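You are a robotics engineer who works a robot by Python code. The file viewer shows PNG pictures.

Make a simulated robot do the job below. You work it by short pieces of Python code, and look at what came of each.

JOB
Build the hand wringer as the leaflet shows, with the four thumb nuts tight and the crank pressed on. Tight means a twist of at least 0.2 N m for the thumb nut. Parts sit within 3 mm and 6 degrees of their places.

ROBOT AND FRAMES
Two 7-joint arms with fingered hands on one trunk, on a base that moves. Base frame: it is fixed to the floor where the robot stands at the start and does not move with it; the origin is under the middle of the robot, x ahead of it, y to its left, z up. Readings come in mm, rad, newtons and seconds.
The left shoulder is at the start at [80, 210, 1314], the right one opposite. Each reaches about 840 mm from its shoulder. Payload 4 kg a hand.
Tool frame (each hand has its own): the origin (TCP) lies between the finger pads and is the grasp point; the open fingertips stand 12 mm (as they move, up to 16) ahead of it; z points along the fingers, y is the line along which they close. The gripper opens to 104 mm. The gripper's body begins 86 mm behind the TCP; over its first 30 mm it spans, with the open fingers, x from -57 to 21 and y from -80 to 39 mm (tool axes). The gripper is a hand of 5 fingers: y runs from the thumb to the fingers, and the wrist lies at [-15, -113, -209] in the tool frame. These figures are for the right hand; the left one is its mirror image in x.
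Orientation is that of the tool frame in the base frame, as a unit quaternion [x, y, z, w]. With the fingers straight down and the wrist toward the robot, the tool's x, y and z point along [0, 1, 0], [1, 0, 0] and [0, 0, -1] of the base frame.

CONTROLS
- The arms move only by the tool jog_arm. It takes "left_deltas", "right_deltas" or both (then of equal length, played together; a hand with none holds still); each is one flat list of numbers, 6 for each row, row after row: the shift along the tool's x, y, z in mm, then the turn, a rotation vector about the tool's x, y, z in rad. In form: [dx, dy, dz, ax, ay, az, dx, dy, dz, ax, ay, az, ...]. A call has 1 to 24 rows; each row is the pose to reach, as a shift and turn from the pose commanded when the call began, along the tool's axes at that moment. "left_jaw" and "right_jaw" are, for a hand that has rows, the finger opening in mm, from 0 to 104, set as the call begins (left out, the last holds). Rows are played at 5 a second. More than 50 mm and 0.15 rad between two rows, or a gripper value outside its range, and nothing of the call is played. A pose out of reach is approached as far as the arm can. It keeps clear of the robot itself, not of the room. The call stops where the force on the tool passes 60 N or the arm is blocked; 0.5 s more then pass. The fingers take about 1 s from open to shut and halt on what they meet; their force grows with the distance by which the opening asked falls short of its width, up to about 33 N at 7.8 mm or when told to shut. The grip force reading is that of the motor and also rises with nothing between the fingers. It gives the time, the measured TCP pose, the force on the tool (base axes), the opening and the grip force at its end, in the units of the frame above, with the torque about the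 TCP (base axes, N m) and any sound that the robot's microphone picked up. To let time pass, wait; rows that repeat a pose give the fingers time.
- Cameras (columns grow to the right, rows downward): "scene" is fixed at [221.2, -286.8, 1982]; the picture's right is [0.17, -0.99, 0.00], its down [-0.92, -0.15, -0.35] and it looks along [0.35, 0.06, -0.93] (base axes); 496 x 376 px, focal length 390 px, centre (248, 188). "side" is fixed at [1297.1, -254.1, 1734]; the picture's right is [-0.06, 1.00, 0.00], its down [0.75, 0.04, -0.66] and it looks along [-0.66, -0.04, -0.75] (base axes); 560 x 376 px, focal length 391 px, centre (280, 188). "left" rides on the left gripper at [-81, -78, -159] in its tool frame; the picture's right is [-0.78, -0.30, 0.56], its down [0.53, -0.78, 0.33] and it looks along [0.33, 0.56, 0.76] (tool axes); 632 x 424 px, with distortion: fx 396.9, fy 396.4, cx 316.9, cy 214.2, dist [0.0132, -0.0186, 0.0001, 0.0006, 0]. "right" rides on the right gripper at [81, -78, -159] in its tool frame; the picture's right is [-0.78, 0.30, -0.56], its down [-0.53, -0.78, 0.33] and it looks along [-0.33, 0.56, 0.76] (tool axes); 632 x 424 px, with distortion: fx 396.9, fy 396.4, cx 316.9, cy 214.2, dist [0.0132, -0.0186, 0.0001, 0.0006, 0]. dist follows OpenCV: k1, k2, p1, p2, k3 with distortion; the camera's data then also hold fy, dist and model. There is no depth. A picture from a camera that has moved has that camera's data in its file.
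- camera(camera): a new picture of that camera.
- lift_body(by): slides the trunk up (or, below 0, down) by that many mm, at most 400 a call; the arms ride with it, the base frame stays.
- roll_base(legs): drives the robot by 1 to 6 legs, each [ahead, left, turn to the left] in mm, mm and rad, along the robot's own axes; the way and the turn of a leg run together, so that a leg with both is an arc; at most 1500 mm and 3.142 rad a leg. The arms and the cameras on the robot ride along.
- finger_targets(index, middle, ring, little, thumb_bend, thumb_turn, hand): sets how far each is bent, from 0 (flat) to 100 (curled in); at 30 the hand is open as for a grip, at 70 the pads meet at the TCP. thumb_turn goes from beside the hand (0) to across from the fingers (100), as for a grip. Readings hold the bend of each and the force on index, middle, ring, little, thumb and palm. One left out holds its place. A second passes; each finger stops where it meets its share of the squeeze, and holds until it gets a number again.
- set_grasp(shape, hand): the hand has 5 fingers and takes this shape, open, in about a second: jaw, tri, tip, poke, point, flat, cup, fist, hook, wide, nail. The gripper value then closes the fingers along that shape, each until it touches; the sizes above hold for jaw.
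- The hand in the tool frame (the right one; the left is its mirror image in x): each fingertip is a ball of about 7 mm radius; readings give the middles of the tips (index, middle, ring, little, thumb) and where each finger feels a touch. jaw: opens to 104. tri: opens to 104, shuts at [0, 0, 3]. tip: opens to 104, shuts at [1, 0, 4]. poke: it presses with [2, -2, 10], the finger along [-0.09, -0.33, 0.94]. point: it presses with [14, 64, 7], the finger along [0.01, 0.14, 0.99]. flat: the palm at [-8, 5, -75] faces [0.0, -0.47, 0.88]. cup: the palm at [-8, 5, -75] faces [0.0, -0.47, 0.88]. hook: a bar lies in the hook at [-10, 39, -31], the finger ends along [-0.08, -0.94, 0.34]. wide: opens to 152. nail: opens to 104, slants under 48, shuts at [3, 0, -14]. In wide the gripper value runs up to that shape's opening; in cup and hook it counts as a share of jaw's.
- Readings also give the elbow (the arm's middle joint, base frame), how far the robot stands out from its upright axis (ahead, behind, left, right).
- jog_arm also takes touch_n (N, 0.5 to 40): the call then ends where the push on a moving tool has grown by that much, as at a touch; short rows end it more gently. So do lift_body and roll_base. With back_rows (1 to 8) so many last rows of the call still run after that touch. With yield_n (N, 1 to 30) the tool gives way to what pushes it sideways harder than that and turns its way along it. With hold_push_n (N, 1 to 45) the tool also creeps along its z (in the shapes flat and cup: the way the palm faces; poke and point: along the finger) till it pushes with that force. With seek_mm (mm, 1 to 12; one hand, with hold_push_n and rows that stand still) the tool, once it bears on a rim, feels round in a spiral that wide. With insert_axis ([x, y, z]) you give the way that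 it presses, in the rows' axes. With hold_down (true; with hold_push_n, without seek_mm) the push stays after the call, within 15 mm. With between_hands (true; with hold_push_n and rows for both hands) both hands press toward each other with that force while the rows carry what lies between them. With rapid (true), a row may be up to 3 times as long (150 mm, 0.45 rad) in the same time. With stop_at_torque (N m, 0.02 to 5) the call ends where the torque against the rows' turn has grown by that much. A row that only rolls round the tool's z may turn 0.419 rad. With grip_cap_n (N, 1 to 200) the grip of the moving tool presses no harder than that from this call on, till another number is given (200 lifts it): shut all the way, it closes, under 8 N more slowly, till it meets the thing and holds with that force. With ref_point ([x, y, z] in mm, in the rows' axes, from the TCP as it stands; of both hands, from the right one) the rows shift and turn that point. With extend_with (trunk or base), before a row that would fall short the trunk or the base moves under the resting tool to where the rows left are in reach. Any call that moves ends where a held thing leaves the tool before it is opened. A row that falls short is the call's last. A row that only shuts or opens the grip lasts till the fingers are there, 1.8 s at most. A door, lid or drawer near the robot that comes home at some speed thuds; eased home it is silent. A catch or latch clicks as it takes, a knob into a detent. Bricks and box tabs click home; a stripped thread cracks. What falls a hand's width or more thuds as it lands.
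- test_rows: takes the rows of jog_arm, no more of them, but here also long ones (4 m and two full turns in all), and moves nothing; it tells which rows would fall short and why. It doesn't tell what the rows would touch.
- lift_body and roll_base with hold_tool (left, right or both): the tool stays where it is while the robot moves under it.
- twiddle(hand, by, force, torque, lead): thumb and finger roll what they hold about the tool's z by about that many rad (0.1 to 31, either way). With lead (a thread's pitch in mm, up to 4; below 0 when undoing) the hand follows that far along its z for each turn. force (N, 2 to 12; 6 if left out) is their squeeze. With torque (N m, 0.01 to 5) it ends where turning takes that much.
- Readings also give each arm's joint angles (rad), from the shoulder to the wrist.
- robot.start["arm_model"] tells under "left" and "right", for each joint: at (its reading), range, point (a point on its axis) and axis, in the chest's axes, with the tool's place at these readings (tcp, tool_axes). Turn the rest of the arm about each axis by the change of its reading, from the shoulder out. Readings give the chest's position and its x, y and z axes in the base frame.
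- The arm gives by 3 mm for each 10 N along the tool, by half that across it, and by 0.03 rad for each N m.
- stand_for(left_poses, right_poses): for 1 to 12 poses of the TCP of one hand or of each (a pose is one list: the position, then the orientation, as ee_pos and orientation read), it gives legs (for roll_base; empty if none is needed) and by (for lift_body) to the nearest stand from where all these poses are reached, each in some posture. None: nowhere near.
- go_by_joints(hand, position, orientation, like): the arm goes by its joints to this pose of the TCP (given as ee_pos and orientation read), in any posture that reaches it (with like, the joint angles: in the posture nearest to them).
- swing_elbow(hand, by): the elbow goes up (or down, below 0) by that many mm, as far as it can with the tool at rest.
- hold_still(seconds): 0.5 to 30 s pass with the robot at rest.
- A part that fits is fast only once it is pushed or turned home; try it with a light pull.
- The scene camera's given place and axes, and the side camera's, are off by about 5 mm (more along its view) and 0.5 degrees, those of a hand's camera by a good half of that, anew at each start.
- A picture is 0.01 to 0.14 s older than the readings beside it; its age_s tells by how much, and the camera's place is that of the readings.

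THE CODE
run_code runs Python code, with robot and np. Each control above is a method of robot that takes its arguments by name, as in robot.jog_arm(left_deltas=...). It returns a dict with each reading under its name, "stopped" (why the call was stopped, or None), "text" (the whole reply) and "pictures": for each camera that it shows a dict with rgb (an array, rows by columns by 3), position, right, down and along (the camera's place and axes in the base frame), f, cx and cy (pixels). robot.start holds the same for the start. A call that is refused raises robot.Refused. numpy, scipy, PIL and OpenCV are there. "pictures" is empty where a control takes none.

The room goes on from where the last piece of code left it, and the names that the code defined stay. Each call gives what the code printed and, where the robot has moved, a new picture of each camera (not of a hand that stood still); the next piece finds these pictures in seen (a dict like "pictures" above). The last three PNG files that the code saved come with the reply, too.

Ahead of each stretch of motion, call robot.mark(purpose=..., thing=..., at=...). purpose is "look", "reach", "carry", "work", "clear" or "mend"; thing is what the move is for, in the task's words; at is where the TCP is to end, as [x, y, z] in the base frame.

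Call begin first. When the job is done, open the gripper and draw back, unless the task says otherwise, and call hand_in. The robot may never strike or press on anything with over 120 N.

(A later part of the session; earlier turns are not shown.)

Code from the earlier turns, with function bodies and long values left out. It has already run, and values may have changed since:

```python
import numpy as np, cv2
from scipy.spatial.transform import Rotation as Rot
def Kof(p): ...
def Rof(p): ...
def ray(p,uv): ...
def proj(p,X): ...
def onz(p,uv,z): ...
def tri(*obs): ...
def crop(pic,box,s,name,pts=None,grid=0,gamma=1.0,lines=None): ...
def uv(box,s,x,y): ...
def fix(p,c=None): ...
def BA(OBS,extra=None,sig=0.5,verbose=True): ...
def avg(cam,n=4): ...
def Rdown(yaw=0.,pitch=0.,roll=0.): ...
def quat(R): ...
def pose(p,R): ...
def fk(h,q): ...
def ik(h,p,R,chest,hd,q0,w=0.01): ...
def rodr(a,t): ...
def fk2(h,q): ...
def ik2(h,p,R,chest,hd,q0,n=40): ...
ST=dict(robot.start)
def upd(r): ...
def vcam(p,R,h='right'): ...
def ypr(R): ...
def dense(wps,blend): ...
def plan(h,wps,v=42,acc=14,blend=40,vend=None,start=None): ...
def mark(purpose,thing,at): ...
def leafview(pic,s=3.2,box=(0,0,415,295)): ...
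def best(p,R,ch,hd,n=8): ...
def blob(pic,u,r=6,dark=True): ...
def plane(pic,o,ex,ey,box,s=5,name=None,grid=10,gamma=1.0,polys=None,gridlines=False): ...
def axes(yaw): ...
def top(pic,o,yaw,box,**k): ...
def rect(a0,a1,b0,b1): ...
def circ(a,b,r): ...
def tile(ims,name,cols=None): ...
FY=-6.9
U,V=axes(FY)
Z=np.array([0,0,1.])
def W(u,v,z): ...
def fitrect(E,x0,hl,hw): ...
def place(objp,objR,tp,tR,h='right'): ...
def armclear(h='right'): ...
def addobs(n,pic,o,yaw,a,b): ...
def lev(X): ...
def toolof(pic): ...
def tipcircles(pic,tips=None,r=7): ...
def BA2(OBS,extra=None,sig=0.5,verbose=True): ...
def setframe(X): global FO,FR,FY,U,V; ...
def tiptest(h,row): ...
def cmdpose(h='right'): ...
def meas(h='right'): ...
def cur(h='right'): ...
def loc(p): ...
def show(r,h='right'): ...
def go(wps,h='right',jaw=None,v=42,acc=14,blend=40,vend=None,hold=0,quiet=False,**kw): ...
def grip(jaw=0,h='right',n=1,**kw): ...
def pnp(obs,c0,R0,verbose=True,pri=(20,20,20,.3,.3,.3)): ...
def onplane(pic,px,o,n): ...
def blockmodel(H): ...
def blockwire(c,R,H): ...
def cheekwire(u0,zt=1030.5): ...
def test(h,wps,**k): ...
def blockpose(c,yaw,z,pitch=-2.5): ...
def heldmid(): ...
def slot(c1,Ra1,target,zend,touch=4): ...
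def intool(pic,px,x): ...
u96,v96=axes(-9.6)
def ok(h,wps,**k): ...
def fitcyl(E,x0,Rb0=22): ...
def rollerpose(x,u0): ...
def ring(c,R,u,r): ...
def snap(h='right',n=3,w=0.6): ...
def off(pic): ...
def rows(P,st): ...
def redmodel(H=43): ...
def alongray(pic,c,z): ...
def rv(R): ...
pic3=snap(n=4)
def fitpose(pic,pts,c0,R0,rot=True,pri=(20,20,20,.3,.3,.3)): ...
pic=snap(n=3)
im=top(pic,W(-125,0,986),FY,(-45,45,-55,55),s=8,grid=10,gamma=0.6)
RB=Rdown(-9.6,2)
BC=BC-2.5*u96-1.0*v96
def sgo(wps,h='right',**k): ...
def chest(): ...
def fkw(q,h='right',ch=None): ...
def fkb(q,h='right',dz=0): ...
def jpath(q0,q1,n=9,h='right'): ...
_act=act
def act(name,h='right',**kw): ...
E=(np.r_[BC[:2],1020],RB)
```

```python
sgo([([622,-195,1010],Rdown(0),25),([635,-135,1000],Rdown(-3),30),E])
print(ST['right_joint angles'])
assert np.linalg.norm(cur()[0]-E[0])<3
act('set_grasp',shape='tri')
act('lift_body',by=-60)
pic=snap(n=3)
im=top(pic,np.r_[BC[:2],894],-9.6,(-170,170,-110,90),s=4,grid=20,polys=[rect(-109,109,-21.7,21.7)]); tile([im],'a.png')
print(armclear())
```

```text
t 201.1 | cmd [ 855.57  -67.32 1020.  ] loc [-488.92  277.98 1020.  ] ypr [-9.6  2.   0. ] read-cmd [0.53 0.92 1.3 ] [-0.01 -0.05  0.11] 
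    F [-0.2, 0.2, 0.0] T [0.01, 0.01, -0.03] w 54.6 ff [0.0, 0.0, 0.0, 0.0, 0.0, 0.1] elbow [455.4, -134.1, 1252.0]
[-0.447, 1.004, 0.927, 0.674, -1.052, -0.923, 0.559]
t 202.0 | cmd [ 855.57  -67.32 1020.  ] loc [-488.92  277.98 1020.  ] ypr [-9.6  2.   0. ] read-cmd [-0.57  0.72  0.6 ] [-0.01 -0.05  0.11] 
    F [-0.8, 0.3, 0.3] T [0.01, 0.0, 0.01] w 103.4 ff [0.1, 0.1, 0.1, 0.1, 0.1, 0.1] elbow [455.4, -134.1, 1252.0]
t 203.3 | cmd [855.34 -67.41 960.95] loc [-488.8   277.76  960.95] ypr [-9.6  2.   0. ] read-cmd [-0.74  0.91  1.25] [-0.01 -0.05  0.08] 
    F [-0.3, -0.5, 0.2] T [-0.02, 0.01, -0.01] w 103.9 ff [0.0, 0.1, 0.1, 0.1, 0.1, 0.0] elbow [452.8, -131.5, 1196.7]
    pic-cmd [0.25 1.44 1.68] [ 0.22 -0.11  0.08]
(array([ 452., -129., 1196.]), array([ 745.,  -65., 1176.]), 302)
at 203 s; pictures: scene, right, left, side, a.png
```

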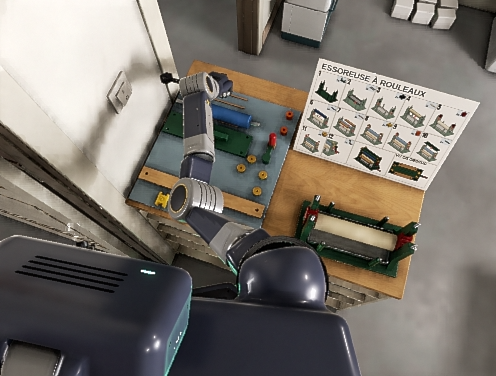

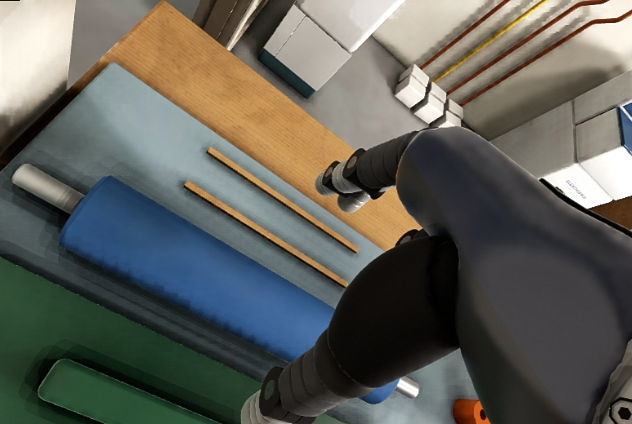

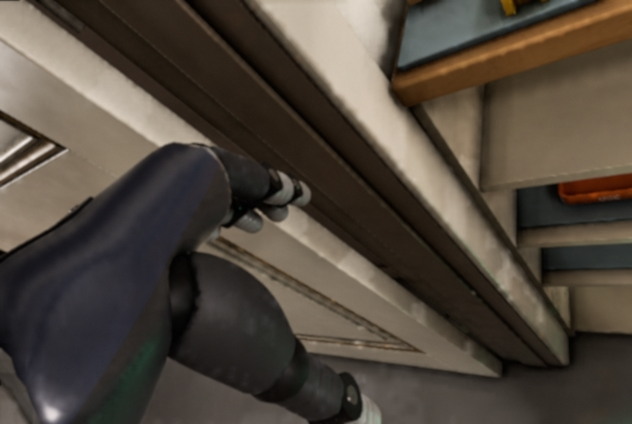

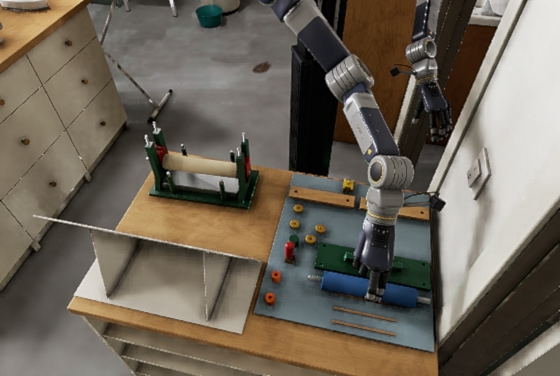

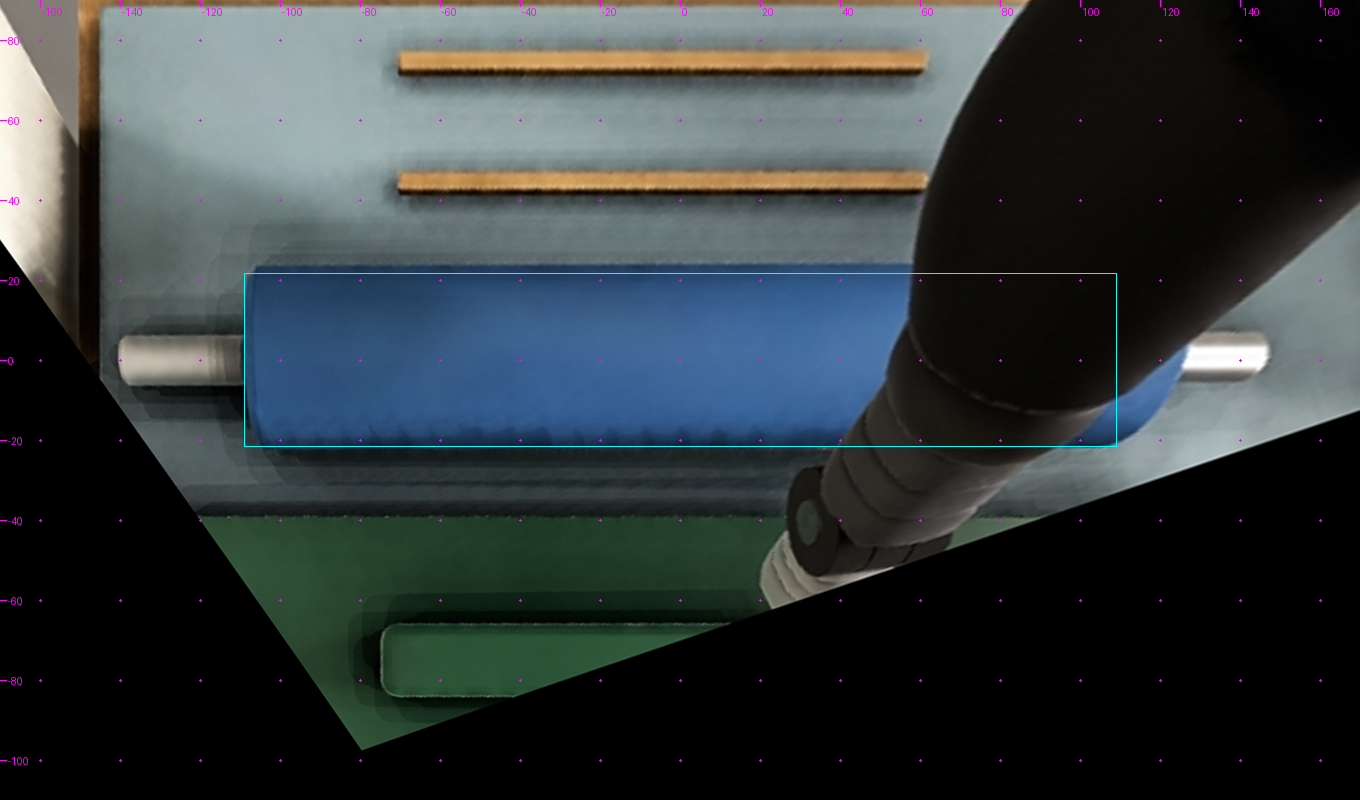

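```python
BC=BC+1.3*u96+0.5*v96
tp=np.r_[BC[:2],897]-1.5*v96
sgo([(np.r_[tp[:2],940],RB,10),(tp,RB)],jaw=54,v=22,acc=9)
r=grip(25)
print(ST['right_fingertips'],ST['right_touch'])
```

```text
t 204.9 | cmd [854.37 -68.44 897.  ] loc [-487.67  276.91  897.  ] ypr [-9.6  2.   0. ] read-cmd [-1.07  0.04 -1.2 ] [-0.01 -0.05  0.11] 
    F [0.3, -1.0, -0.1] T [0.01, -0.04, 0.02] w 50.5 ff [0.1, 0.2, 0.0, 0.0, 0.0, 0.0] elbow [464.0, -154.2, 1183.7]
t 206.2 | cmd [854.37 -68.44 897.  ] loc [-487.67  276.91  897.  ] ypr [-9.6  2.   0. ] read-cmd [ 0.53  0.74 -0.6 ] [ 0.15 -0.06  0.1 ] 
    F [3.0, -0.2, 3.7] T [-0.01, 0.04, 0.04] w 34.8 ff [16.5, 16.2, 0.0, 0.1, 29.9, 0.0] elbow [470.2, -155.1, 1184.1]
    tips [[8.5, 27.7, 3.9], [-9.6, 28.4, 3.5], [-25.2, -7.4, -61.0], [-36.7, -7.4, -67.2], [0.7, -23.9, 2.0]] [54.0, 55.0, 99.0, 100.0, 57.0, 100.0]
[[8.5, 27.7, 3.9], [-9.6, 28.4, 3.5], [-25.2, -7.4, -61.0], [-36.7, -7.4, -67.2], [0.7, -23.9, 2.0]] [[8.5, 24.0, 4.1], [-8.8, 23.8, 3.9], None, None, [-0.3, -19.0, 3.8]]
at 206 s; pictures: scene, right, side
```

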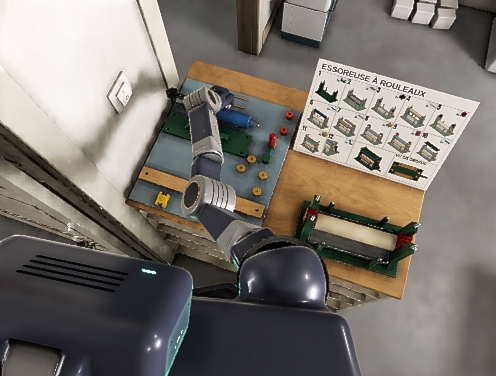

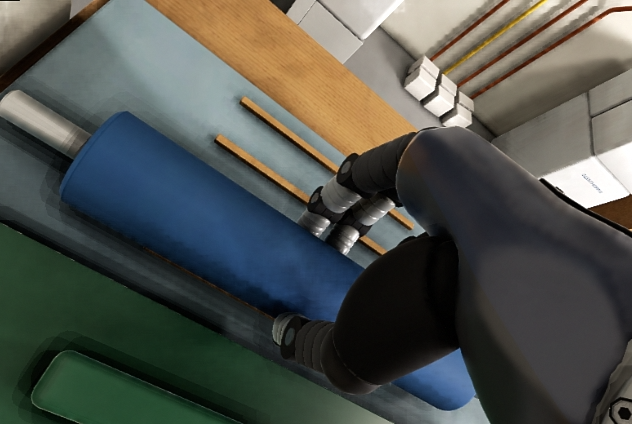

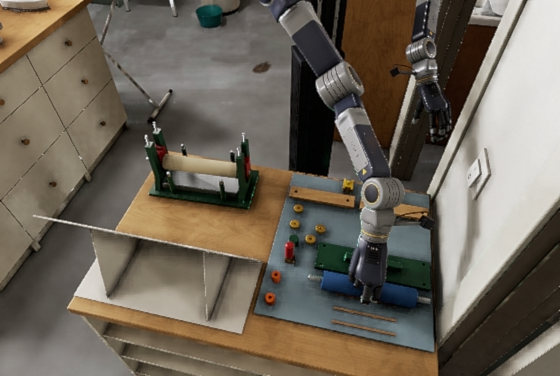

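```python
mark('carry','blue roller',list(W(0,0,990)))
act('lift_body',by=60)
pic=snap(n=3)
im=top(pic,np.r_[BC[:2],954],-9.6,(-170,170,-70,70),s=4,grid=20,polys=[rect(-109,109,-21.7,21.7)]); tile([im],'a.png')
p,R=cur()
RF=Rdown(FY,2)
wps=[(p+[-15,-15,90],R,40),([750,-170,1115],Rdown(-9,2),50),(W(0,0,1112),RF,25),(W(0,0,1066),RF)]
print(ok('right',wps,v=36))
print(ST['right_joint angles'],ST['right_touch'])
```

```text
t 207.5 | cmd [853.7  -68.28 956.46] loc [-487.75  276.23  956.46] ypr [-9.6  2.   0. ] read-cmd [ 0.6  -0.02 -1.46] [0.05 0.19 0.1 ] 
    F [-0.8, 0.2, -6.1] T [-0.02, -0.01, 0.0] w 32.2 ff [14.6, 13.9, 0.1, 0.0, 27.0, 0.0] elbow [464.5, -152.8, 1241.5]
    pic-cmd [0.17 0.53 0.02] [ 0.27 -0.01  0.26]
(21, 'every row is in reach')
[-0.363, 0.969, 0.913, 0.461, -1.152, -0.775, 0.724] [[7.5, 22.5, 4.6], [-9.2, 22.8, 5.0], None, None, [-0.1, -19.6, 4.3]]
at 208 s; pictures: scene, right, left, side, a.png
```

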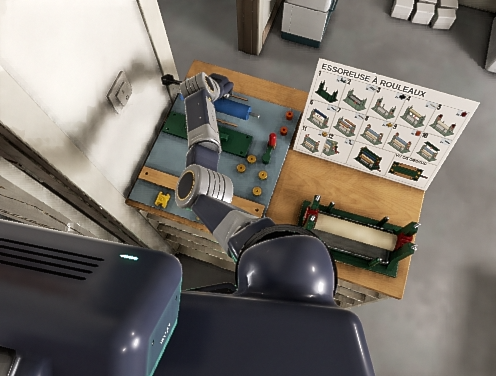

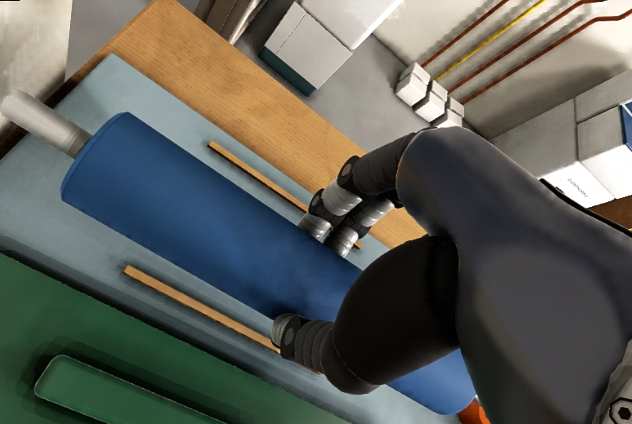

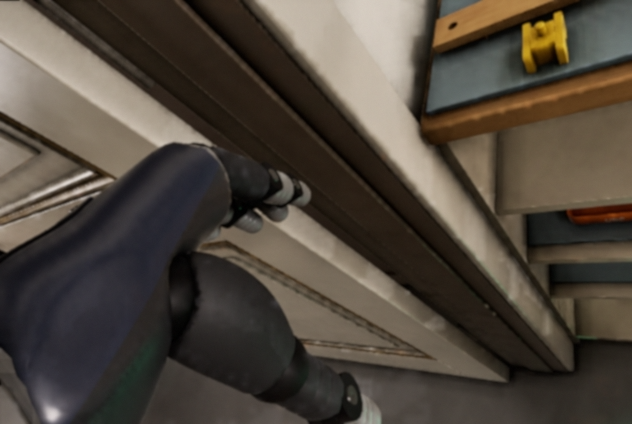

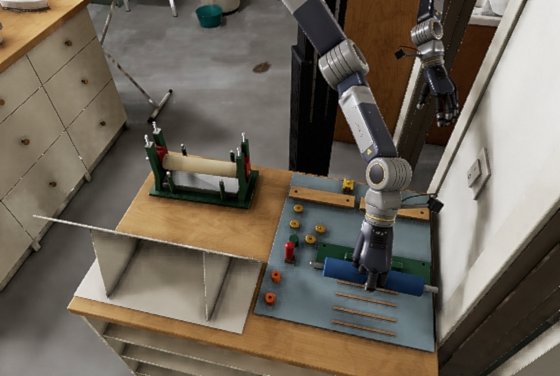

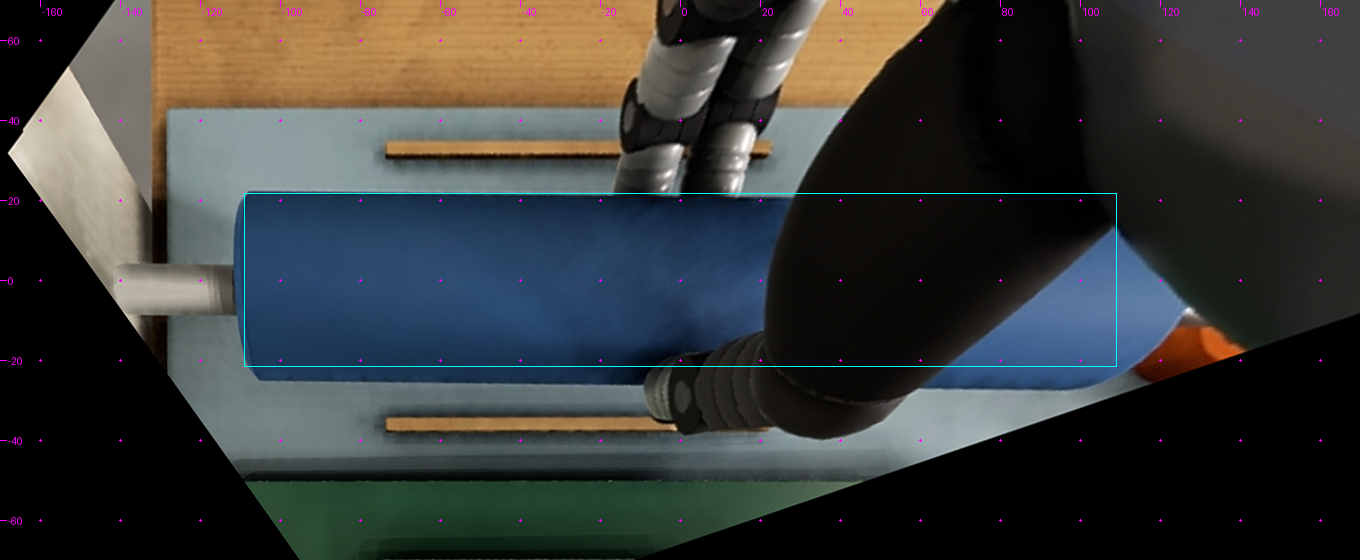

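```python
RF=Rdown(FY+0.7,2)
wps=[(p+[-15,-15,90],R,40),([750,-170,1115],Rdown(-9,2),50),(W(0,-0.5,1112),RF,25),(W(0,-0.5,1064),RF)]
sgo(wps,v=36,acc=10,jaw=20)
print(ST['right_joint angles'],ST['right_touch'])
pic=snap(n=4)
im=top(pic,W(0,0,1060),FY,(-170,170,-70,70),s=4,grid=20,polys=[rect(-109,109,-21.7,21.7)]+[circ(a,b,3) for a in(-125,125) for b in(-28,28)]); tile([im],'a.png')
```

```text
t 212.4 | cmd [ 522.31 -520.67 1064.  ] loc [   0.    -0.5 1064. ] ypr [-6.  2.  0.] read-cmd [ 0.19 -1.23  0.  ] [ 0.06  0.11 -0.21] 
    F [0.3, 0.4, -6.7] T [-0.01, 0.01, 0.0] w 31.0 ff [15.1, 14.0, 0.0, 0.0, 28.1, 0.1] elbow [351.1, -266.0, 1134.4]
[-0.12, 0.25, 1.662, 2.042, 0.298, -1.731, -1.03] [[8.5, 22.0, 3.8], [-8.9, 22.1, 4.3], None, None, [0.1, -20.7, 3.7]]
    pic-cmd [ 0.17 -1.35  1.21] [ 0.31  0.07 -0.1 ]
at 212 s; pictures: scene, right, side, a.png
```

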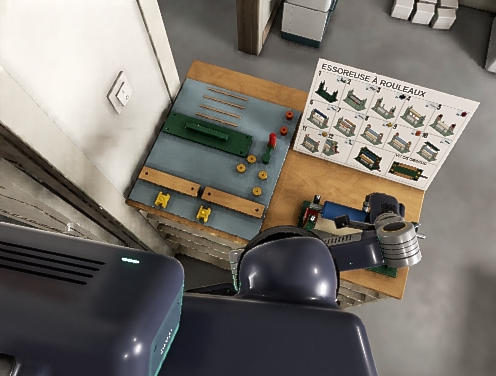

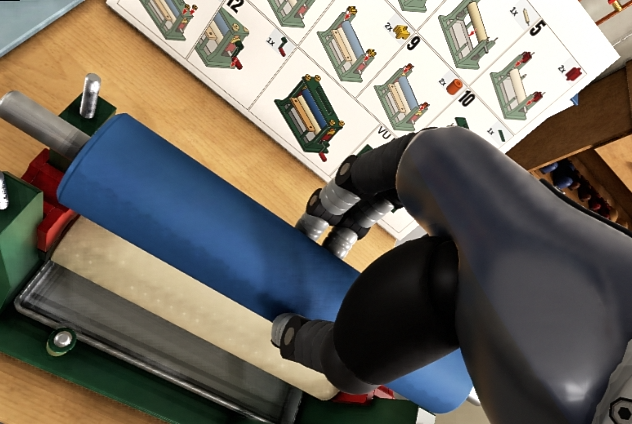

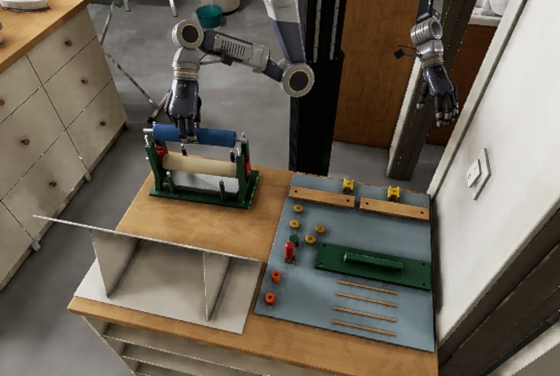

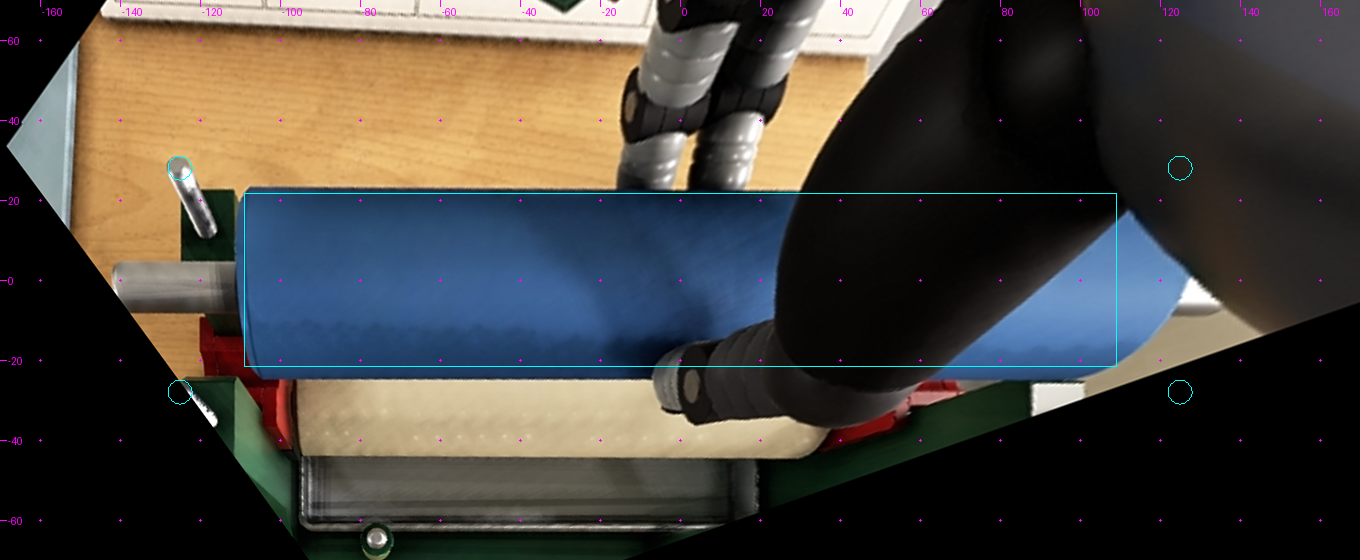

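```python
p,R=cur()
pt=p+1.5*V-0.3*U
go([(np.r_[pt[:2],1040],R,8),(np.r_[pt[:2],1012],R)],v=16,acc=7,vend=5,quiet=True)
r=go([(np.r_[pt[:2],985],R)],v=5,acc=3,touch_n=6)
pic=snap(n=4)
im=top(pic,W(0,0,986),FY,(-170,170,-70,70),s=4,grid=20,polys=[rect(-109,109,-21.7,21.7),rect(-138.8,-111.2,-19.5,19.5)]); tile([im],'a.png')
```

```text
t 216.2 | cmd [ 523.9  -520.56 1001.  ] loc [  -0.29    1.07 1001.  ] ypr [-6.  2.  0.] read-cmd [-1.1  -0.24  0.2 ] [ 0.06  0.1  -0.21] 
    F [-0.4, 0.5, -3.8] T [-0.02, 0.05, 0.02] w 30.5 ff [13.7, 15.1, 0.0, 0.0, 28.4, 0.0] elbow [361.6, -238.0, 1142.7]
   > stopped in row 5 (right hand): the force on the tool changed by as much as was asked; the commanded pose now lies on the row's line, as far along as the tool got
    pic-cmd [-0.23  0.33  2.04] [0.19 0.03 0.01]
at 216 s; pictures: scene, right, side, a.png
```

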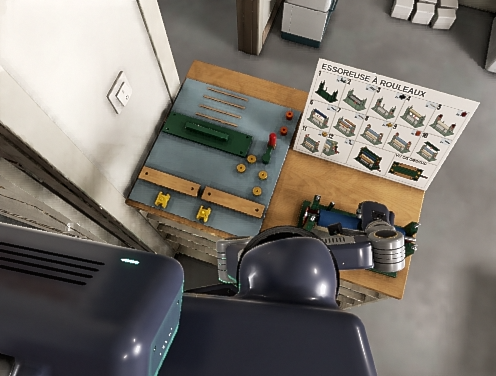

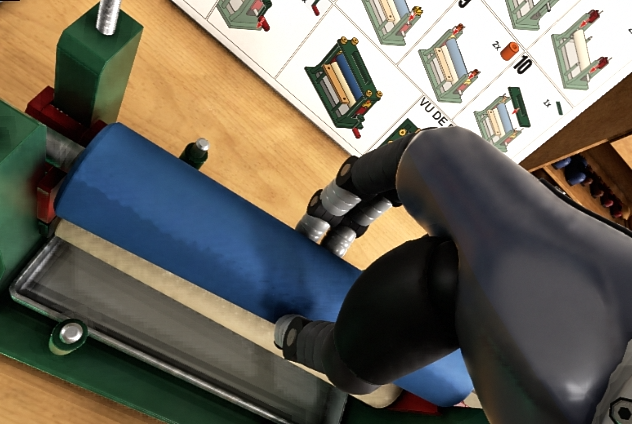

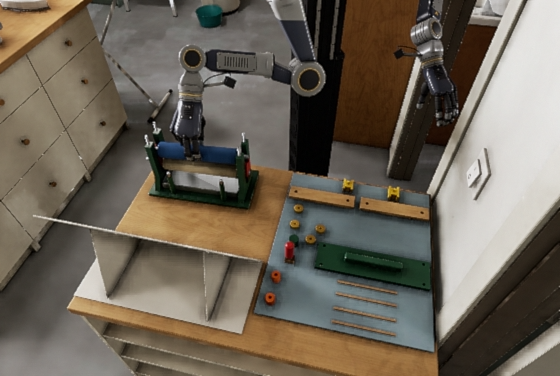

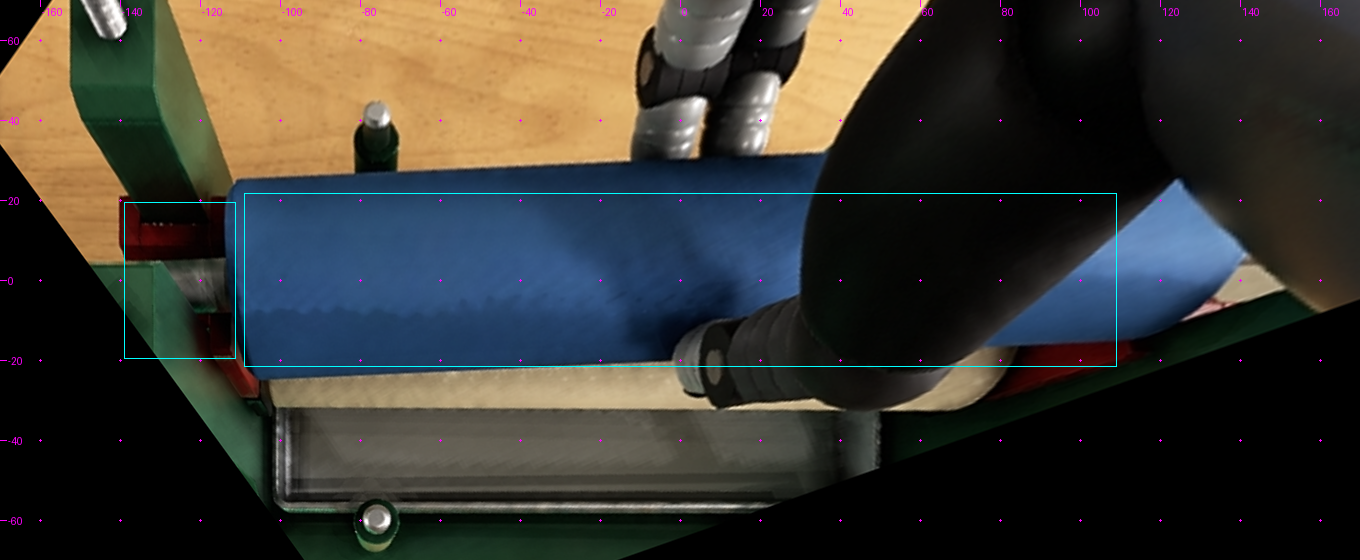

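```python
im=top(pic,W(-111,0,986),FY,(-35,25,-40,35),s=12,grid=5,gamma=0.6,polys=[rect(-27.8,-0.2,-19.5,19.5)]); tile([im],'a.png')
crop(pic,(370,350,500,424),9,'b.png',gamma=0.6)
sd=avg('side',4)
crop(sd,(135,115,265,200),10,'c.png',gamma=0.6)
```

```text
at 216 s; pictures: a.png, b.png, c.png
```

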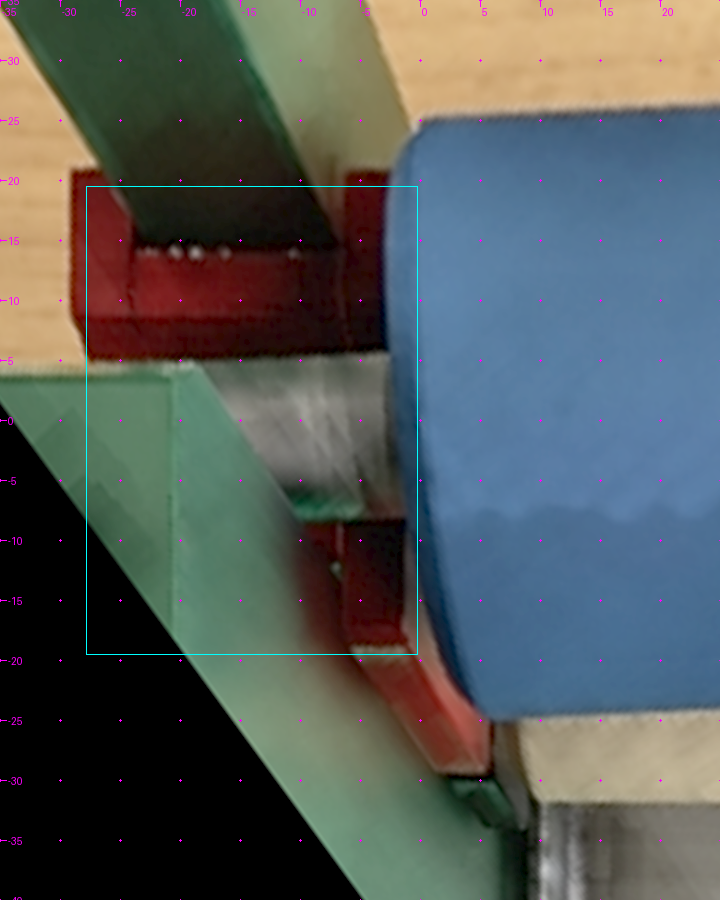

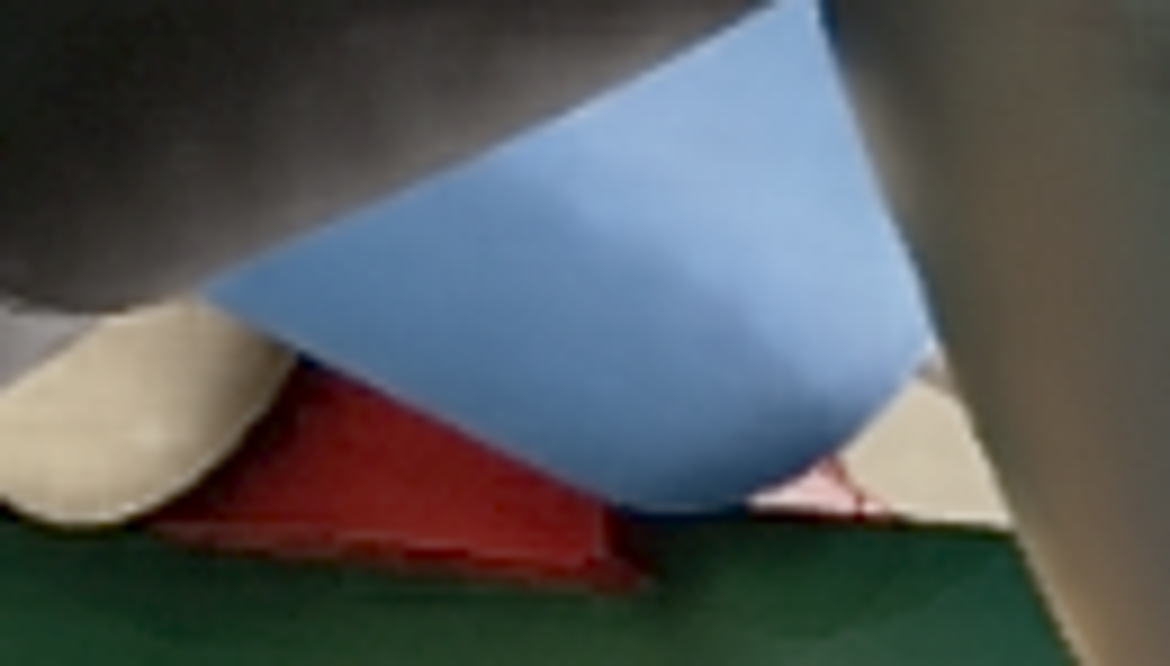

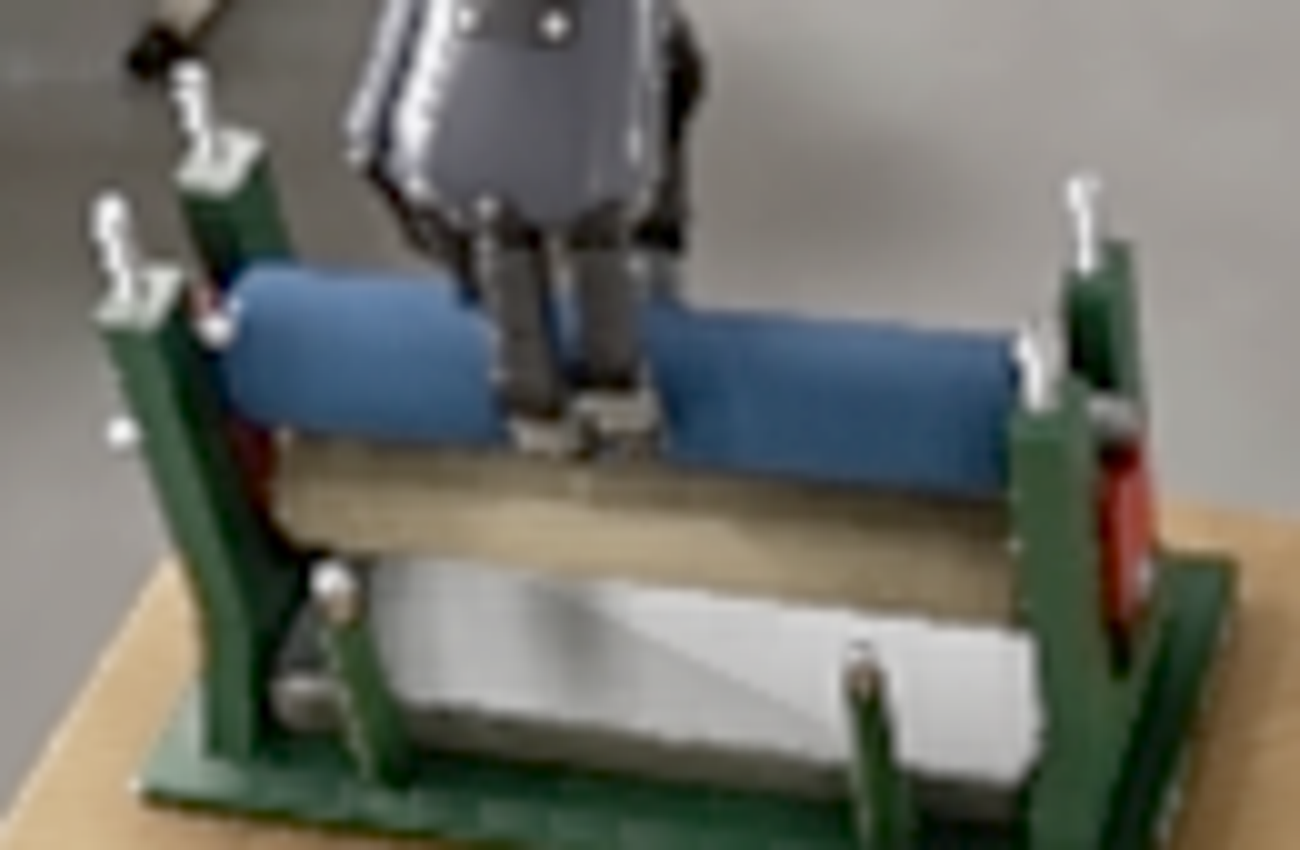

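```python
p,R=cur()
p1=p-2.6*U+0.8*Z
go([(p1,R)],v=10,acc=6,quiet=True)
pv=W(-125,0,986)
def rotabout(p,R,pv,axis,deg):
    D=Rot.from_rotvec(np.radians(deg)*axis).as_matrix(); return pv+D@(p-pv),D@R
p2,R2=rotabout(p1,R,pv,V,5.2)
r=go([(p2-1.5*Z,R2)],v=4,acc=3,touch_n=7)
pic=snap(n=4)
im=top(pic,W(0,0,986),FY,(-170,170,-70,70),s=4,grid=20,polys=[rect(-109,109,-21.7,21.7),rect(-138.8,-111.2,-19.5,19.5)]); tile([im],'a.png')
```

```text
t 218.9 | cmd [ 524.17 -518.39  994.38] loc [ -2.48   1.09 994.38] ypr [-6.   1.9  4.7] read-cmd [ 0.33 -0.11 -0.48] [-0.37  0.11 -0.04] 
    F [0.1, 0.3, -3.8] T [-0.11, 0.05, -0.01] w 30.9 ff [13.9, 14.5, 0.0, 0.0, 27.9, 0.0] elbow [356.1, -252.3, 1139.5]
   > stopped in row 8 (right hand): the force on the tool changed by as much as was asked; the commanded pose now lies on the row's line, as far along as the tool got
    pic-cmd [-0.59 -1.47  1.54] [-0.3  -0.1   0.14]
at 219 s; pictures: scene, right, side, a.png
```

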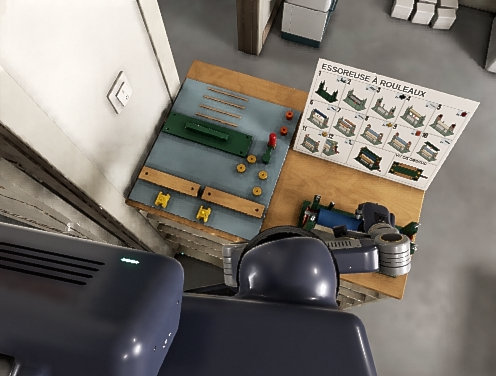

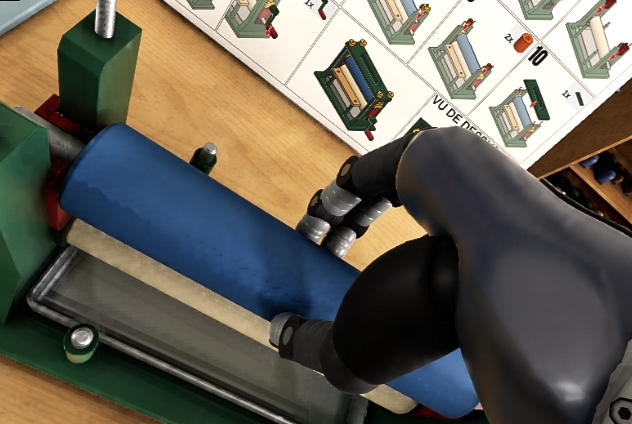

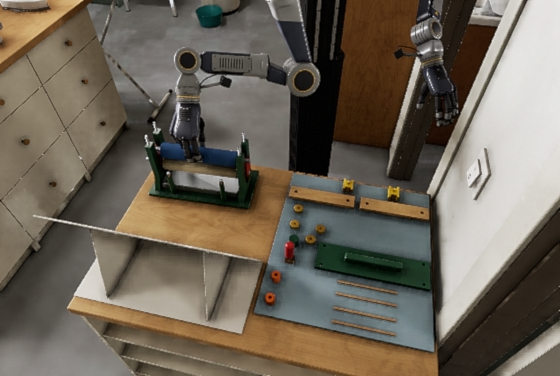

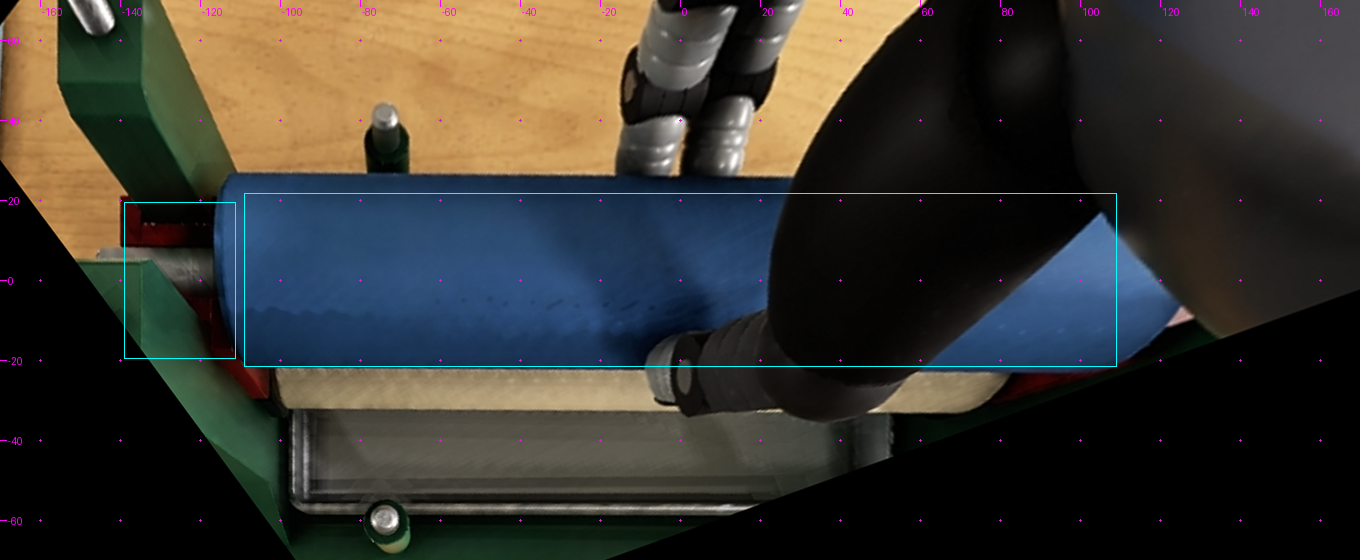

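```python
p,R=cur()
p2,R2=rotabout(p,R,W(125,0,986),V,-2.3)
r=go([(p2-1.0*Z+0.4*U,R2)],v=4,acc=3,touch_n=7)
pic=snap(n=4)
im=top(pic,W(0,0,986),FY,(-170,170,-70,70),s=4,grid=20,polys=[rect(-109,109,-21.7,21.7),rect(-138.8,-111.2,-19.5,19.5)]); tile([im],'a.png')
```

```text
t 220.2 | cmd [ 524.51 -518.12  994.15] loc [ -2.78   1.39 994.15] ypr [-5.9  2.   2.9] read-cmd [-0.11 -0.17  1.85] [ 0.29  0.27 -0.19] 
    F [0.0, 0.0, -3.2] T [-0.02, 0.03, 0.01] w 31.0 ff [14.3, 14.1, 0.1, 0.1, 27.9, 0.0] elbow [361.1, -243.8, 1141.8]
   > stopped in row 4 (right hand): the force on the tool changed by as much as was asked; the commanded pose now lies on the row's line, as far along as the tool got
    pic-cmd [0.17 0.21 2.29] [ 0.33  0.13 -0.08]
at 220 s; pictures: scene, side, a.png
```

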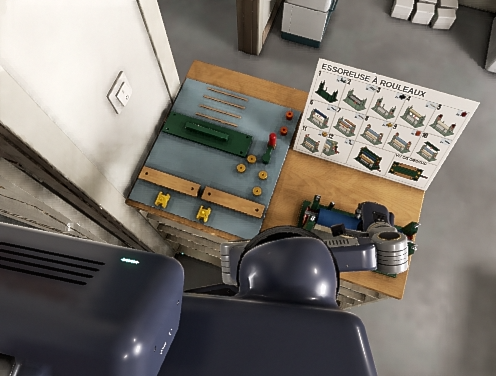

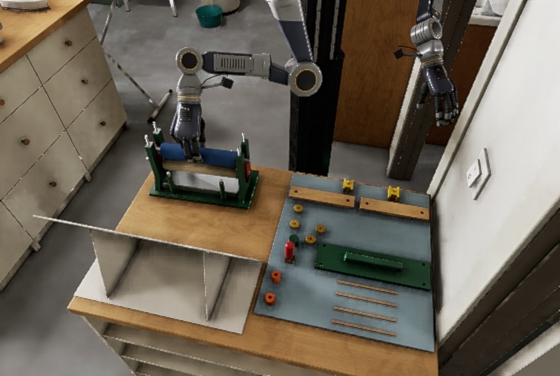

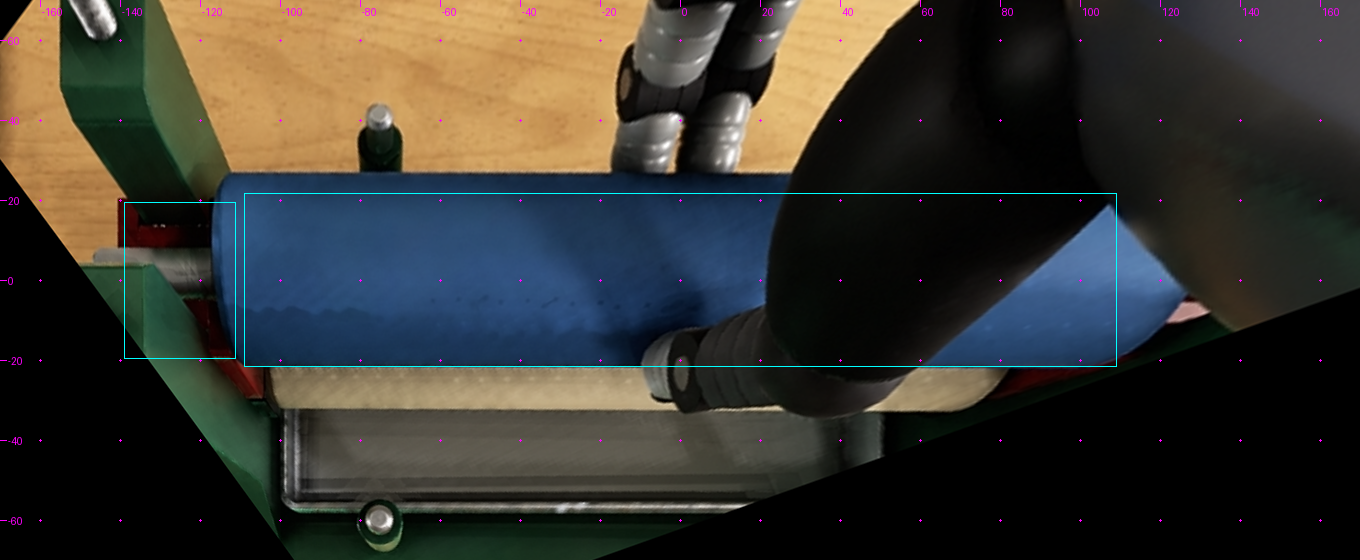

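```python
p,R=cur()
mark('clear','blue roller',[p[0],p[1],1100])
grip(58)
pic=snap(n=4)
im=top(pic,W(0,0,986),FY,(-170,170,-70,70),s=4,grid=20,polys=[rect(-109,109,-21.7,21.7),rect(-138.8,-111.2,-19.5,19.5)]); tile([im],'a.png')
im=top(pic,W(-111,0,986),FY,(-40,25,-40,35),s=12,grid=5,gamma=0.6,polys=[rect(-27.8,-0.2,-19.5,19.5)]); tile([im],'b.png')
print(loc(fix(pic)['position']))
```

```text
t 222.4 | cmd [ 524.51 -518.12  994.15] loc [ -2.78   1.39 994.15] ypr [-5.9  2.   2.9] read-cmd [0.29 0.02 0.05] [ 0.37  0.19 -0.2 ] 
    F [-0.6, -0.1, 0.3] T [-0.01, 0.0, -0.02] w 58.9 ff [0.0, 0.1, 0.1, 0.0, 0.0, 0.0] elbow [358.4, -246.1, 1139.7]
    tips [[8.0, 36.1, 3.6], [-8.3, 36.6, 2.4], [-24.6, -7.0, -56.5], [-37.3, -9.4, -62.8], [-0.3, -37.0, 3.3]] [48.0, 47.0, 95.0, 96.0, 47.0, 100.0]
    pic-cmd [ 0.33 -0.14  1.44] [ 0.39  0.11 -0.01]
[ -71.49  -73.93 1158.48]
at 222 s; pictures: scene, right, side, a.png, b.png
```

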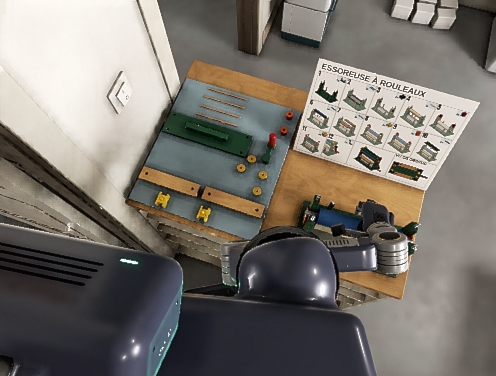

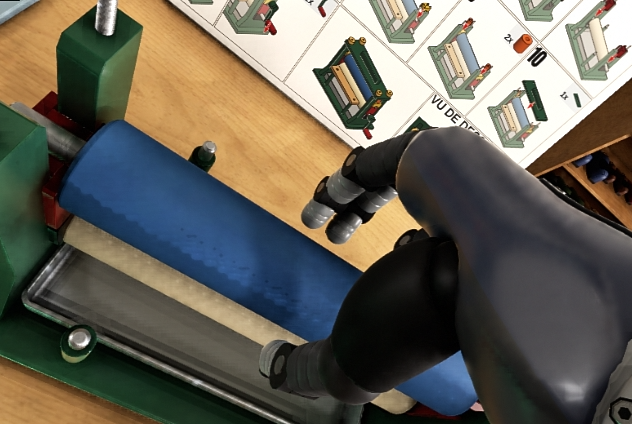

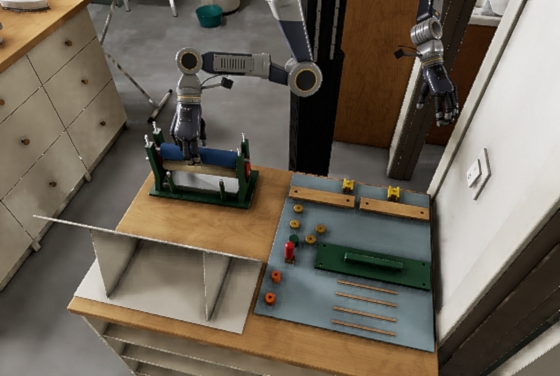

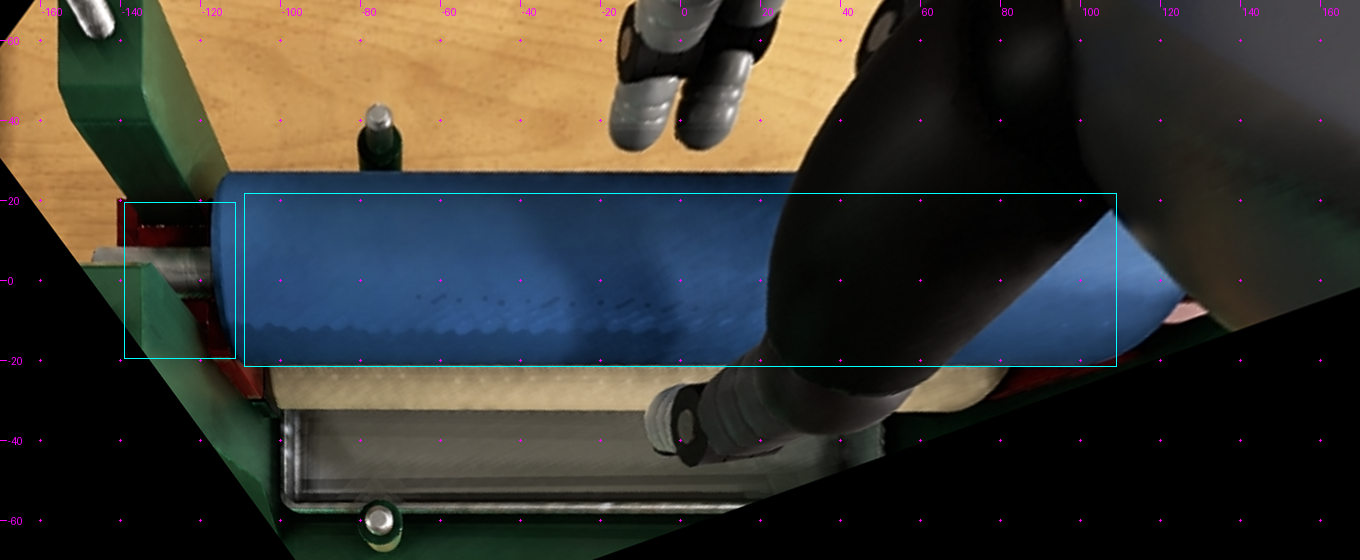

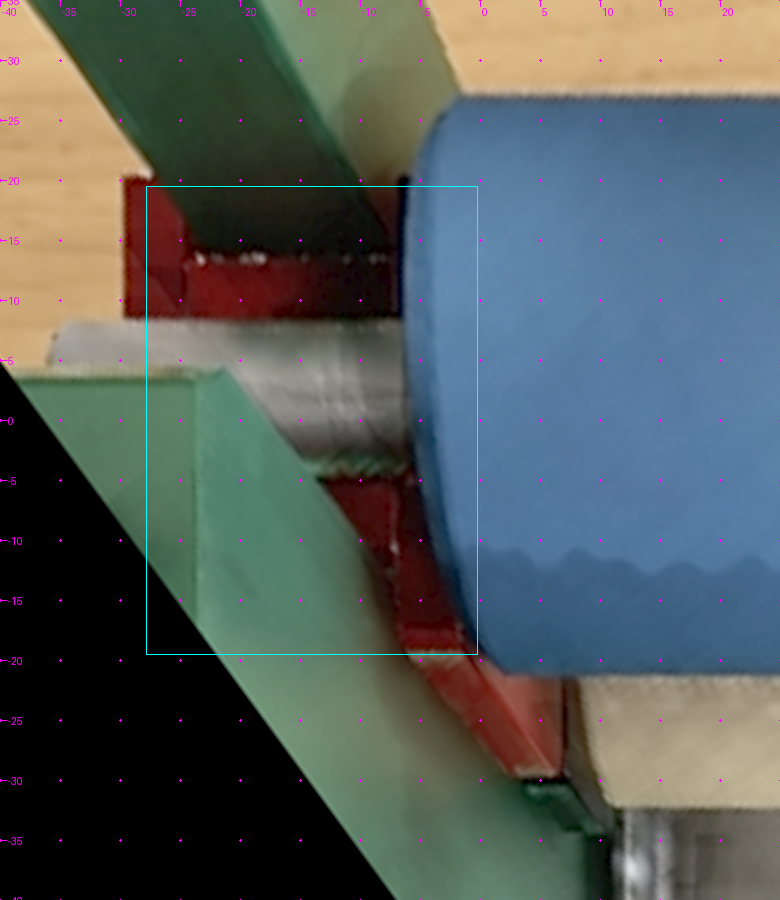

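```python
PB=snap(n=6)
ims=[top(PB,W(-75,-57.7,960.4),FY,(-14,14,-14,14),s=20,grid=5,gamma=0.6),top(PB,W(-75,57.7,960.4),FY,(-14,14,-14,14),s=20,grid=5,gamma=0.6)]
tile(ims,'a.png',cols=2)
# boards from the earlier hand pictures
c2=np.array([568.6,-173.5,889.6]); c1=np.array([600.95,27.95,889.6])
ims=[top(pic3,c2,-9.5,(-110,110,-90,50),s=5,grid=10),top(pic3,c1,-9.5,(-110,110,-90,50),s=5,grid=10)]
tile(ims,'b.png',cols=1)
print(loc(fix(pic3)['position']),fix(pic3)['position'])
```

```text
pic-cmd [ 0.33 -0.14  1.44] [ 0.39  0.11 -0.01]
[ -39.1   -68.99 1219.26] [ 458.81 -473.9  1219.26]
at 222 s; pictures: a.png, b.png
```

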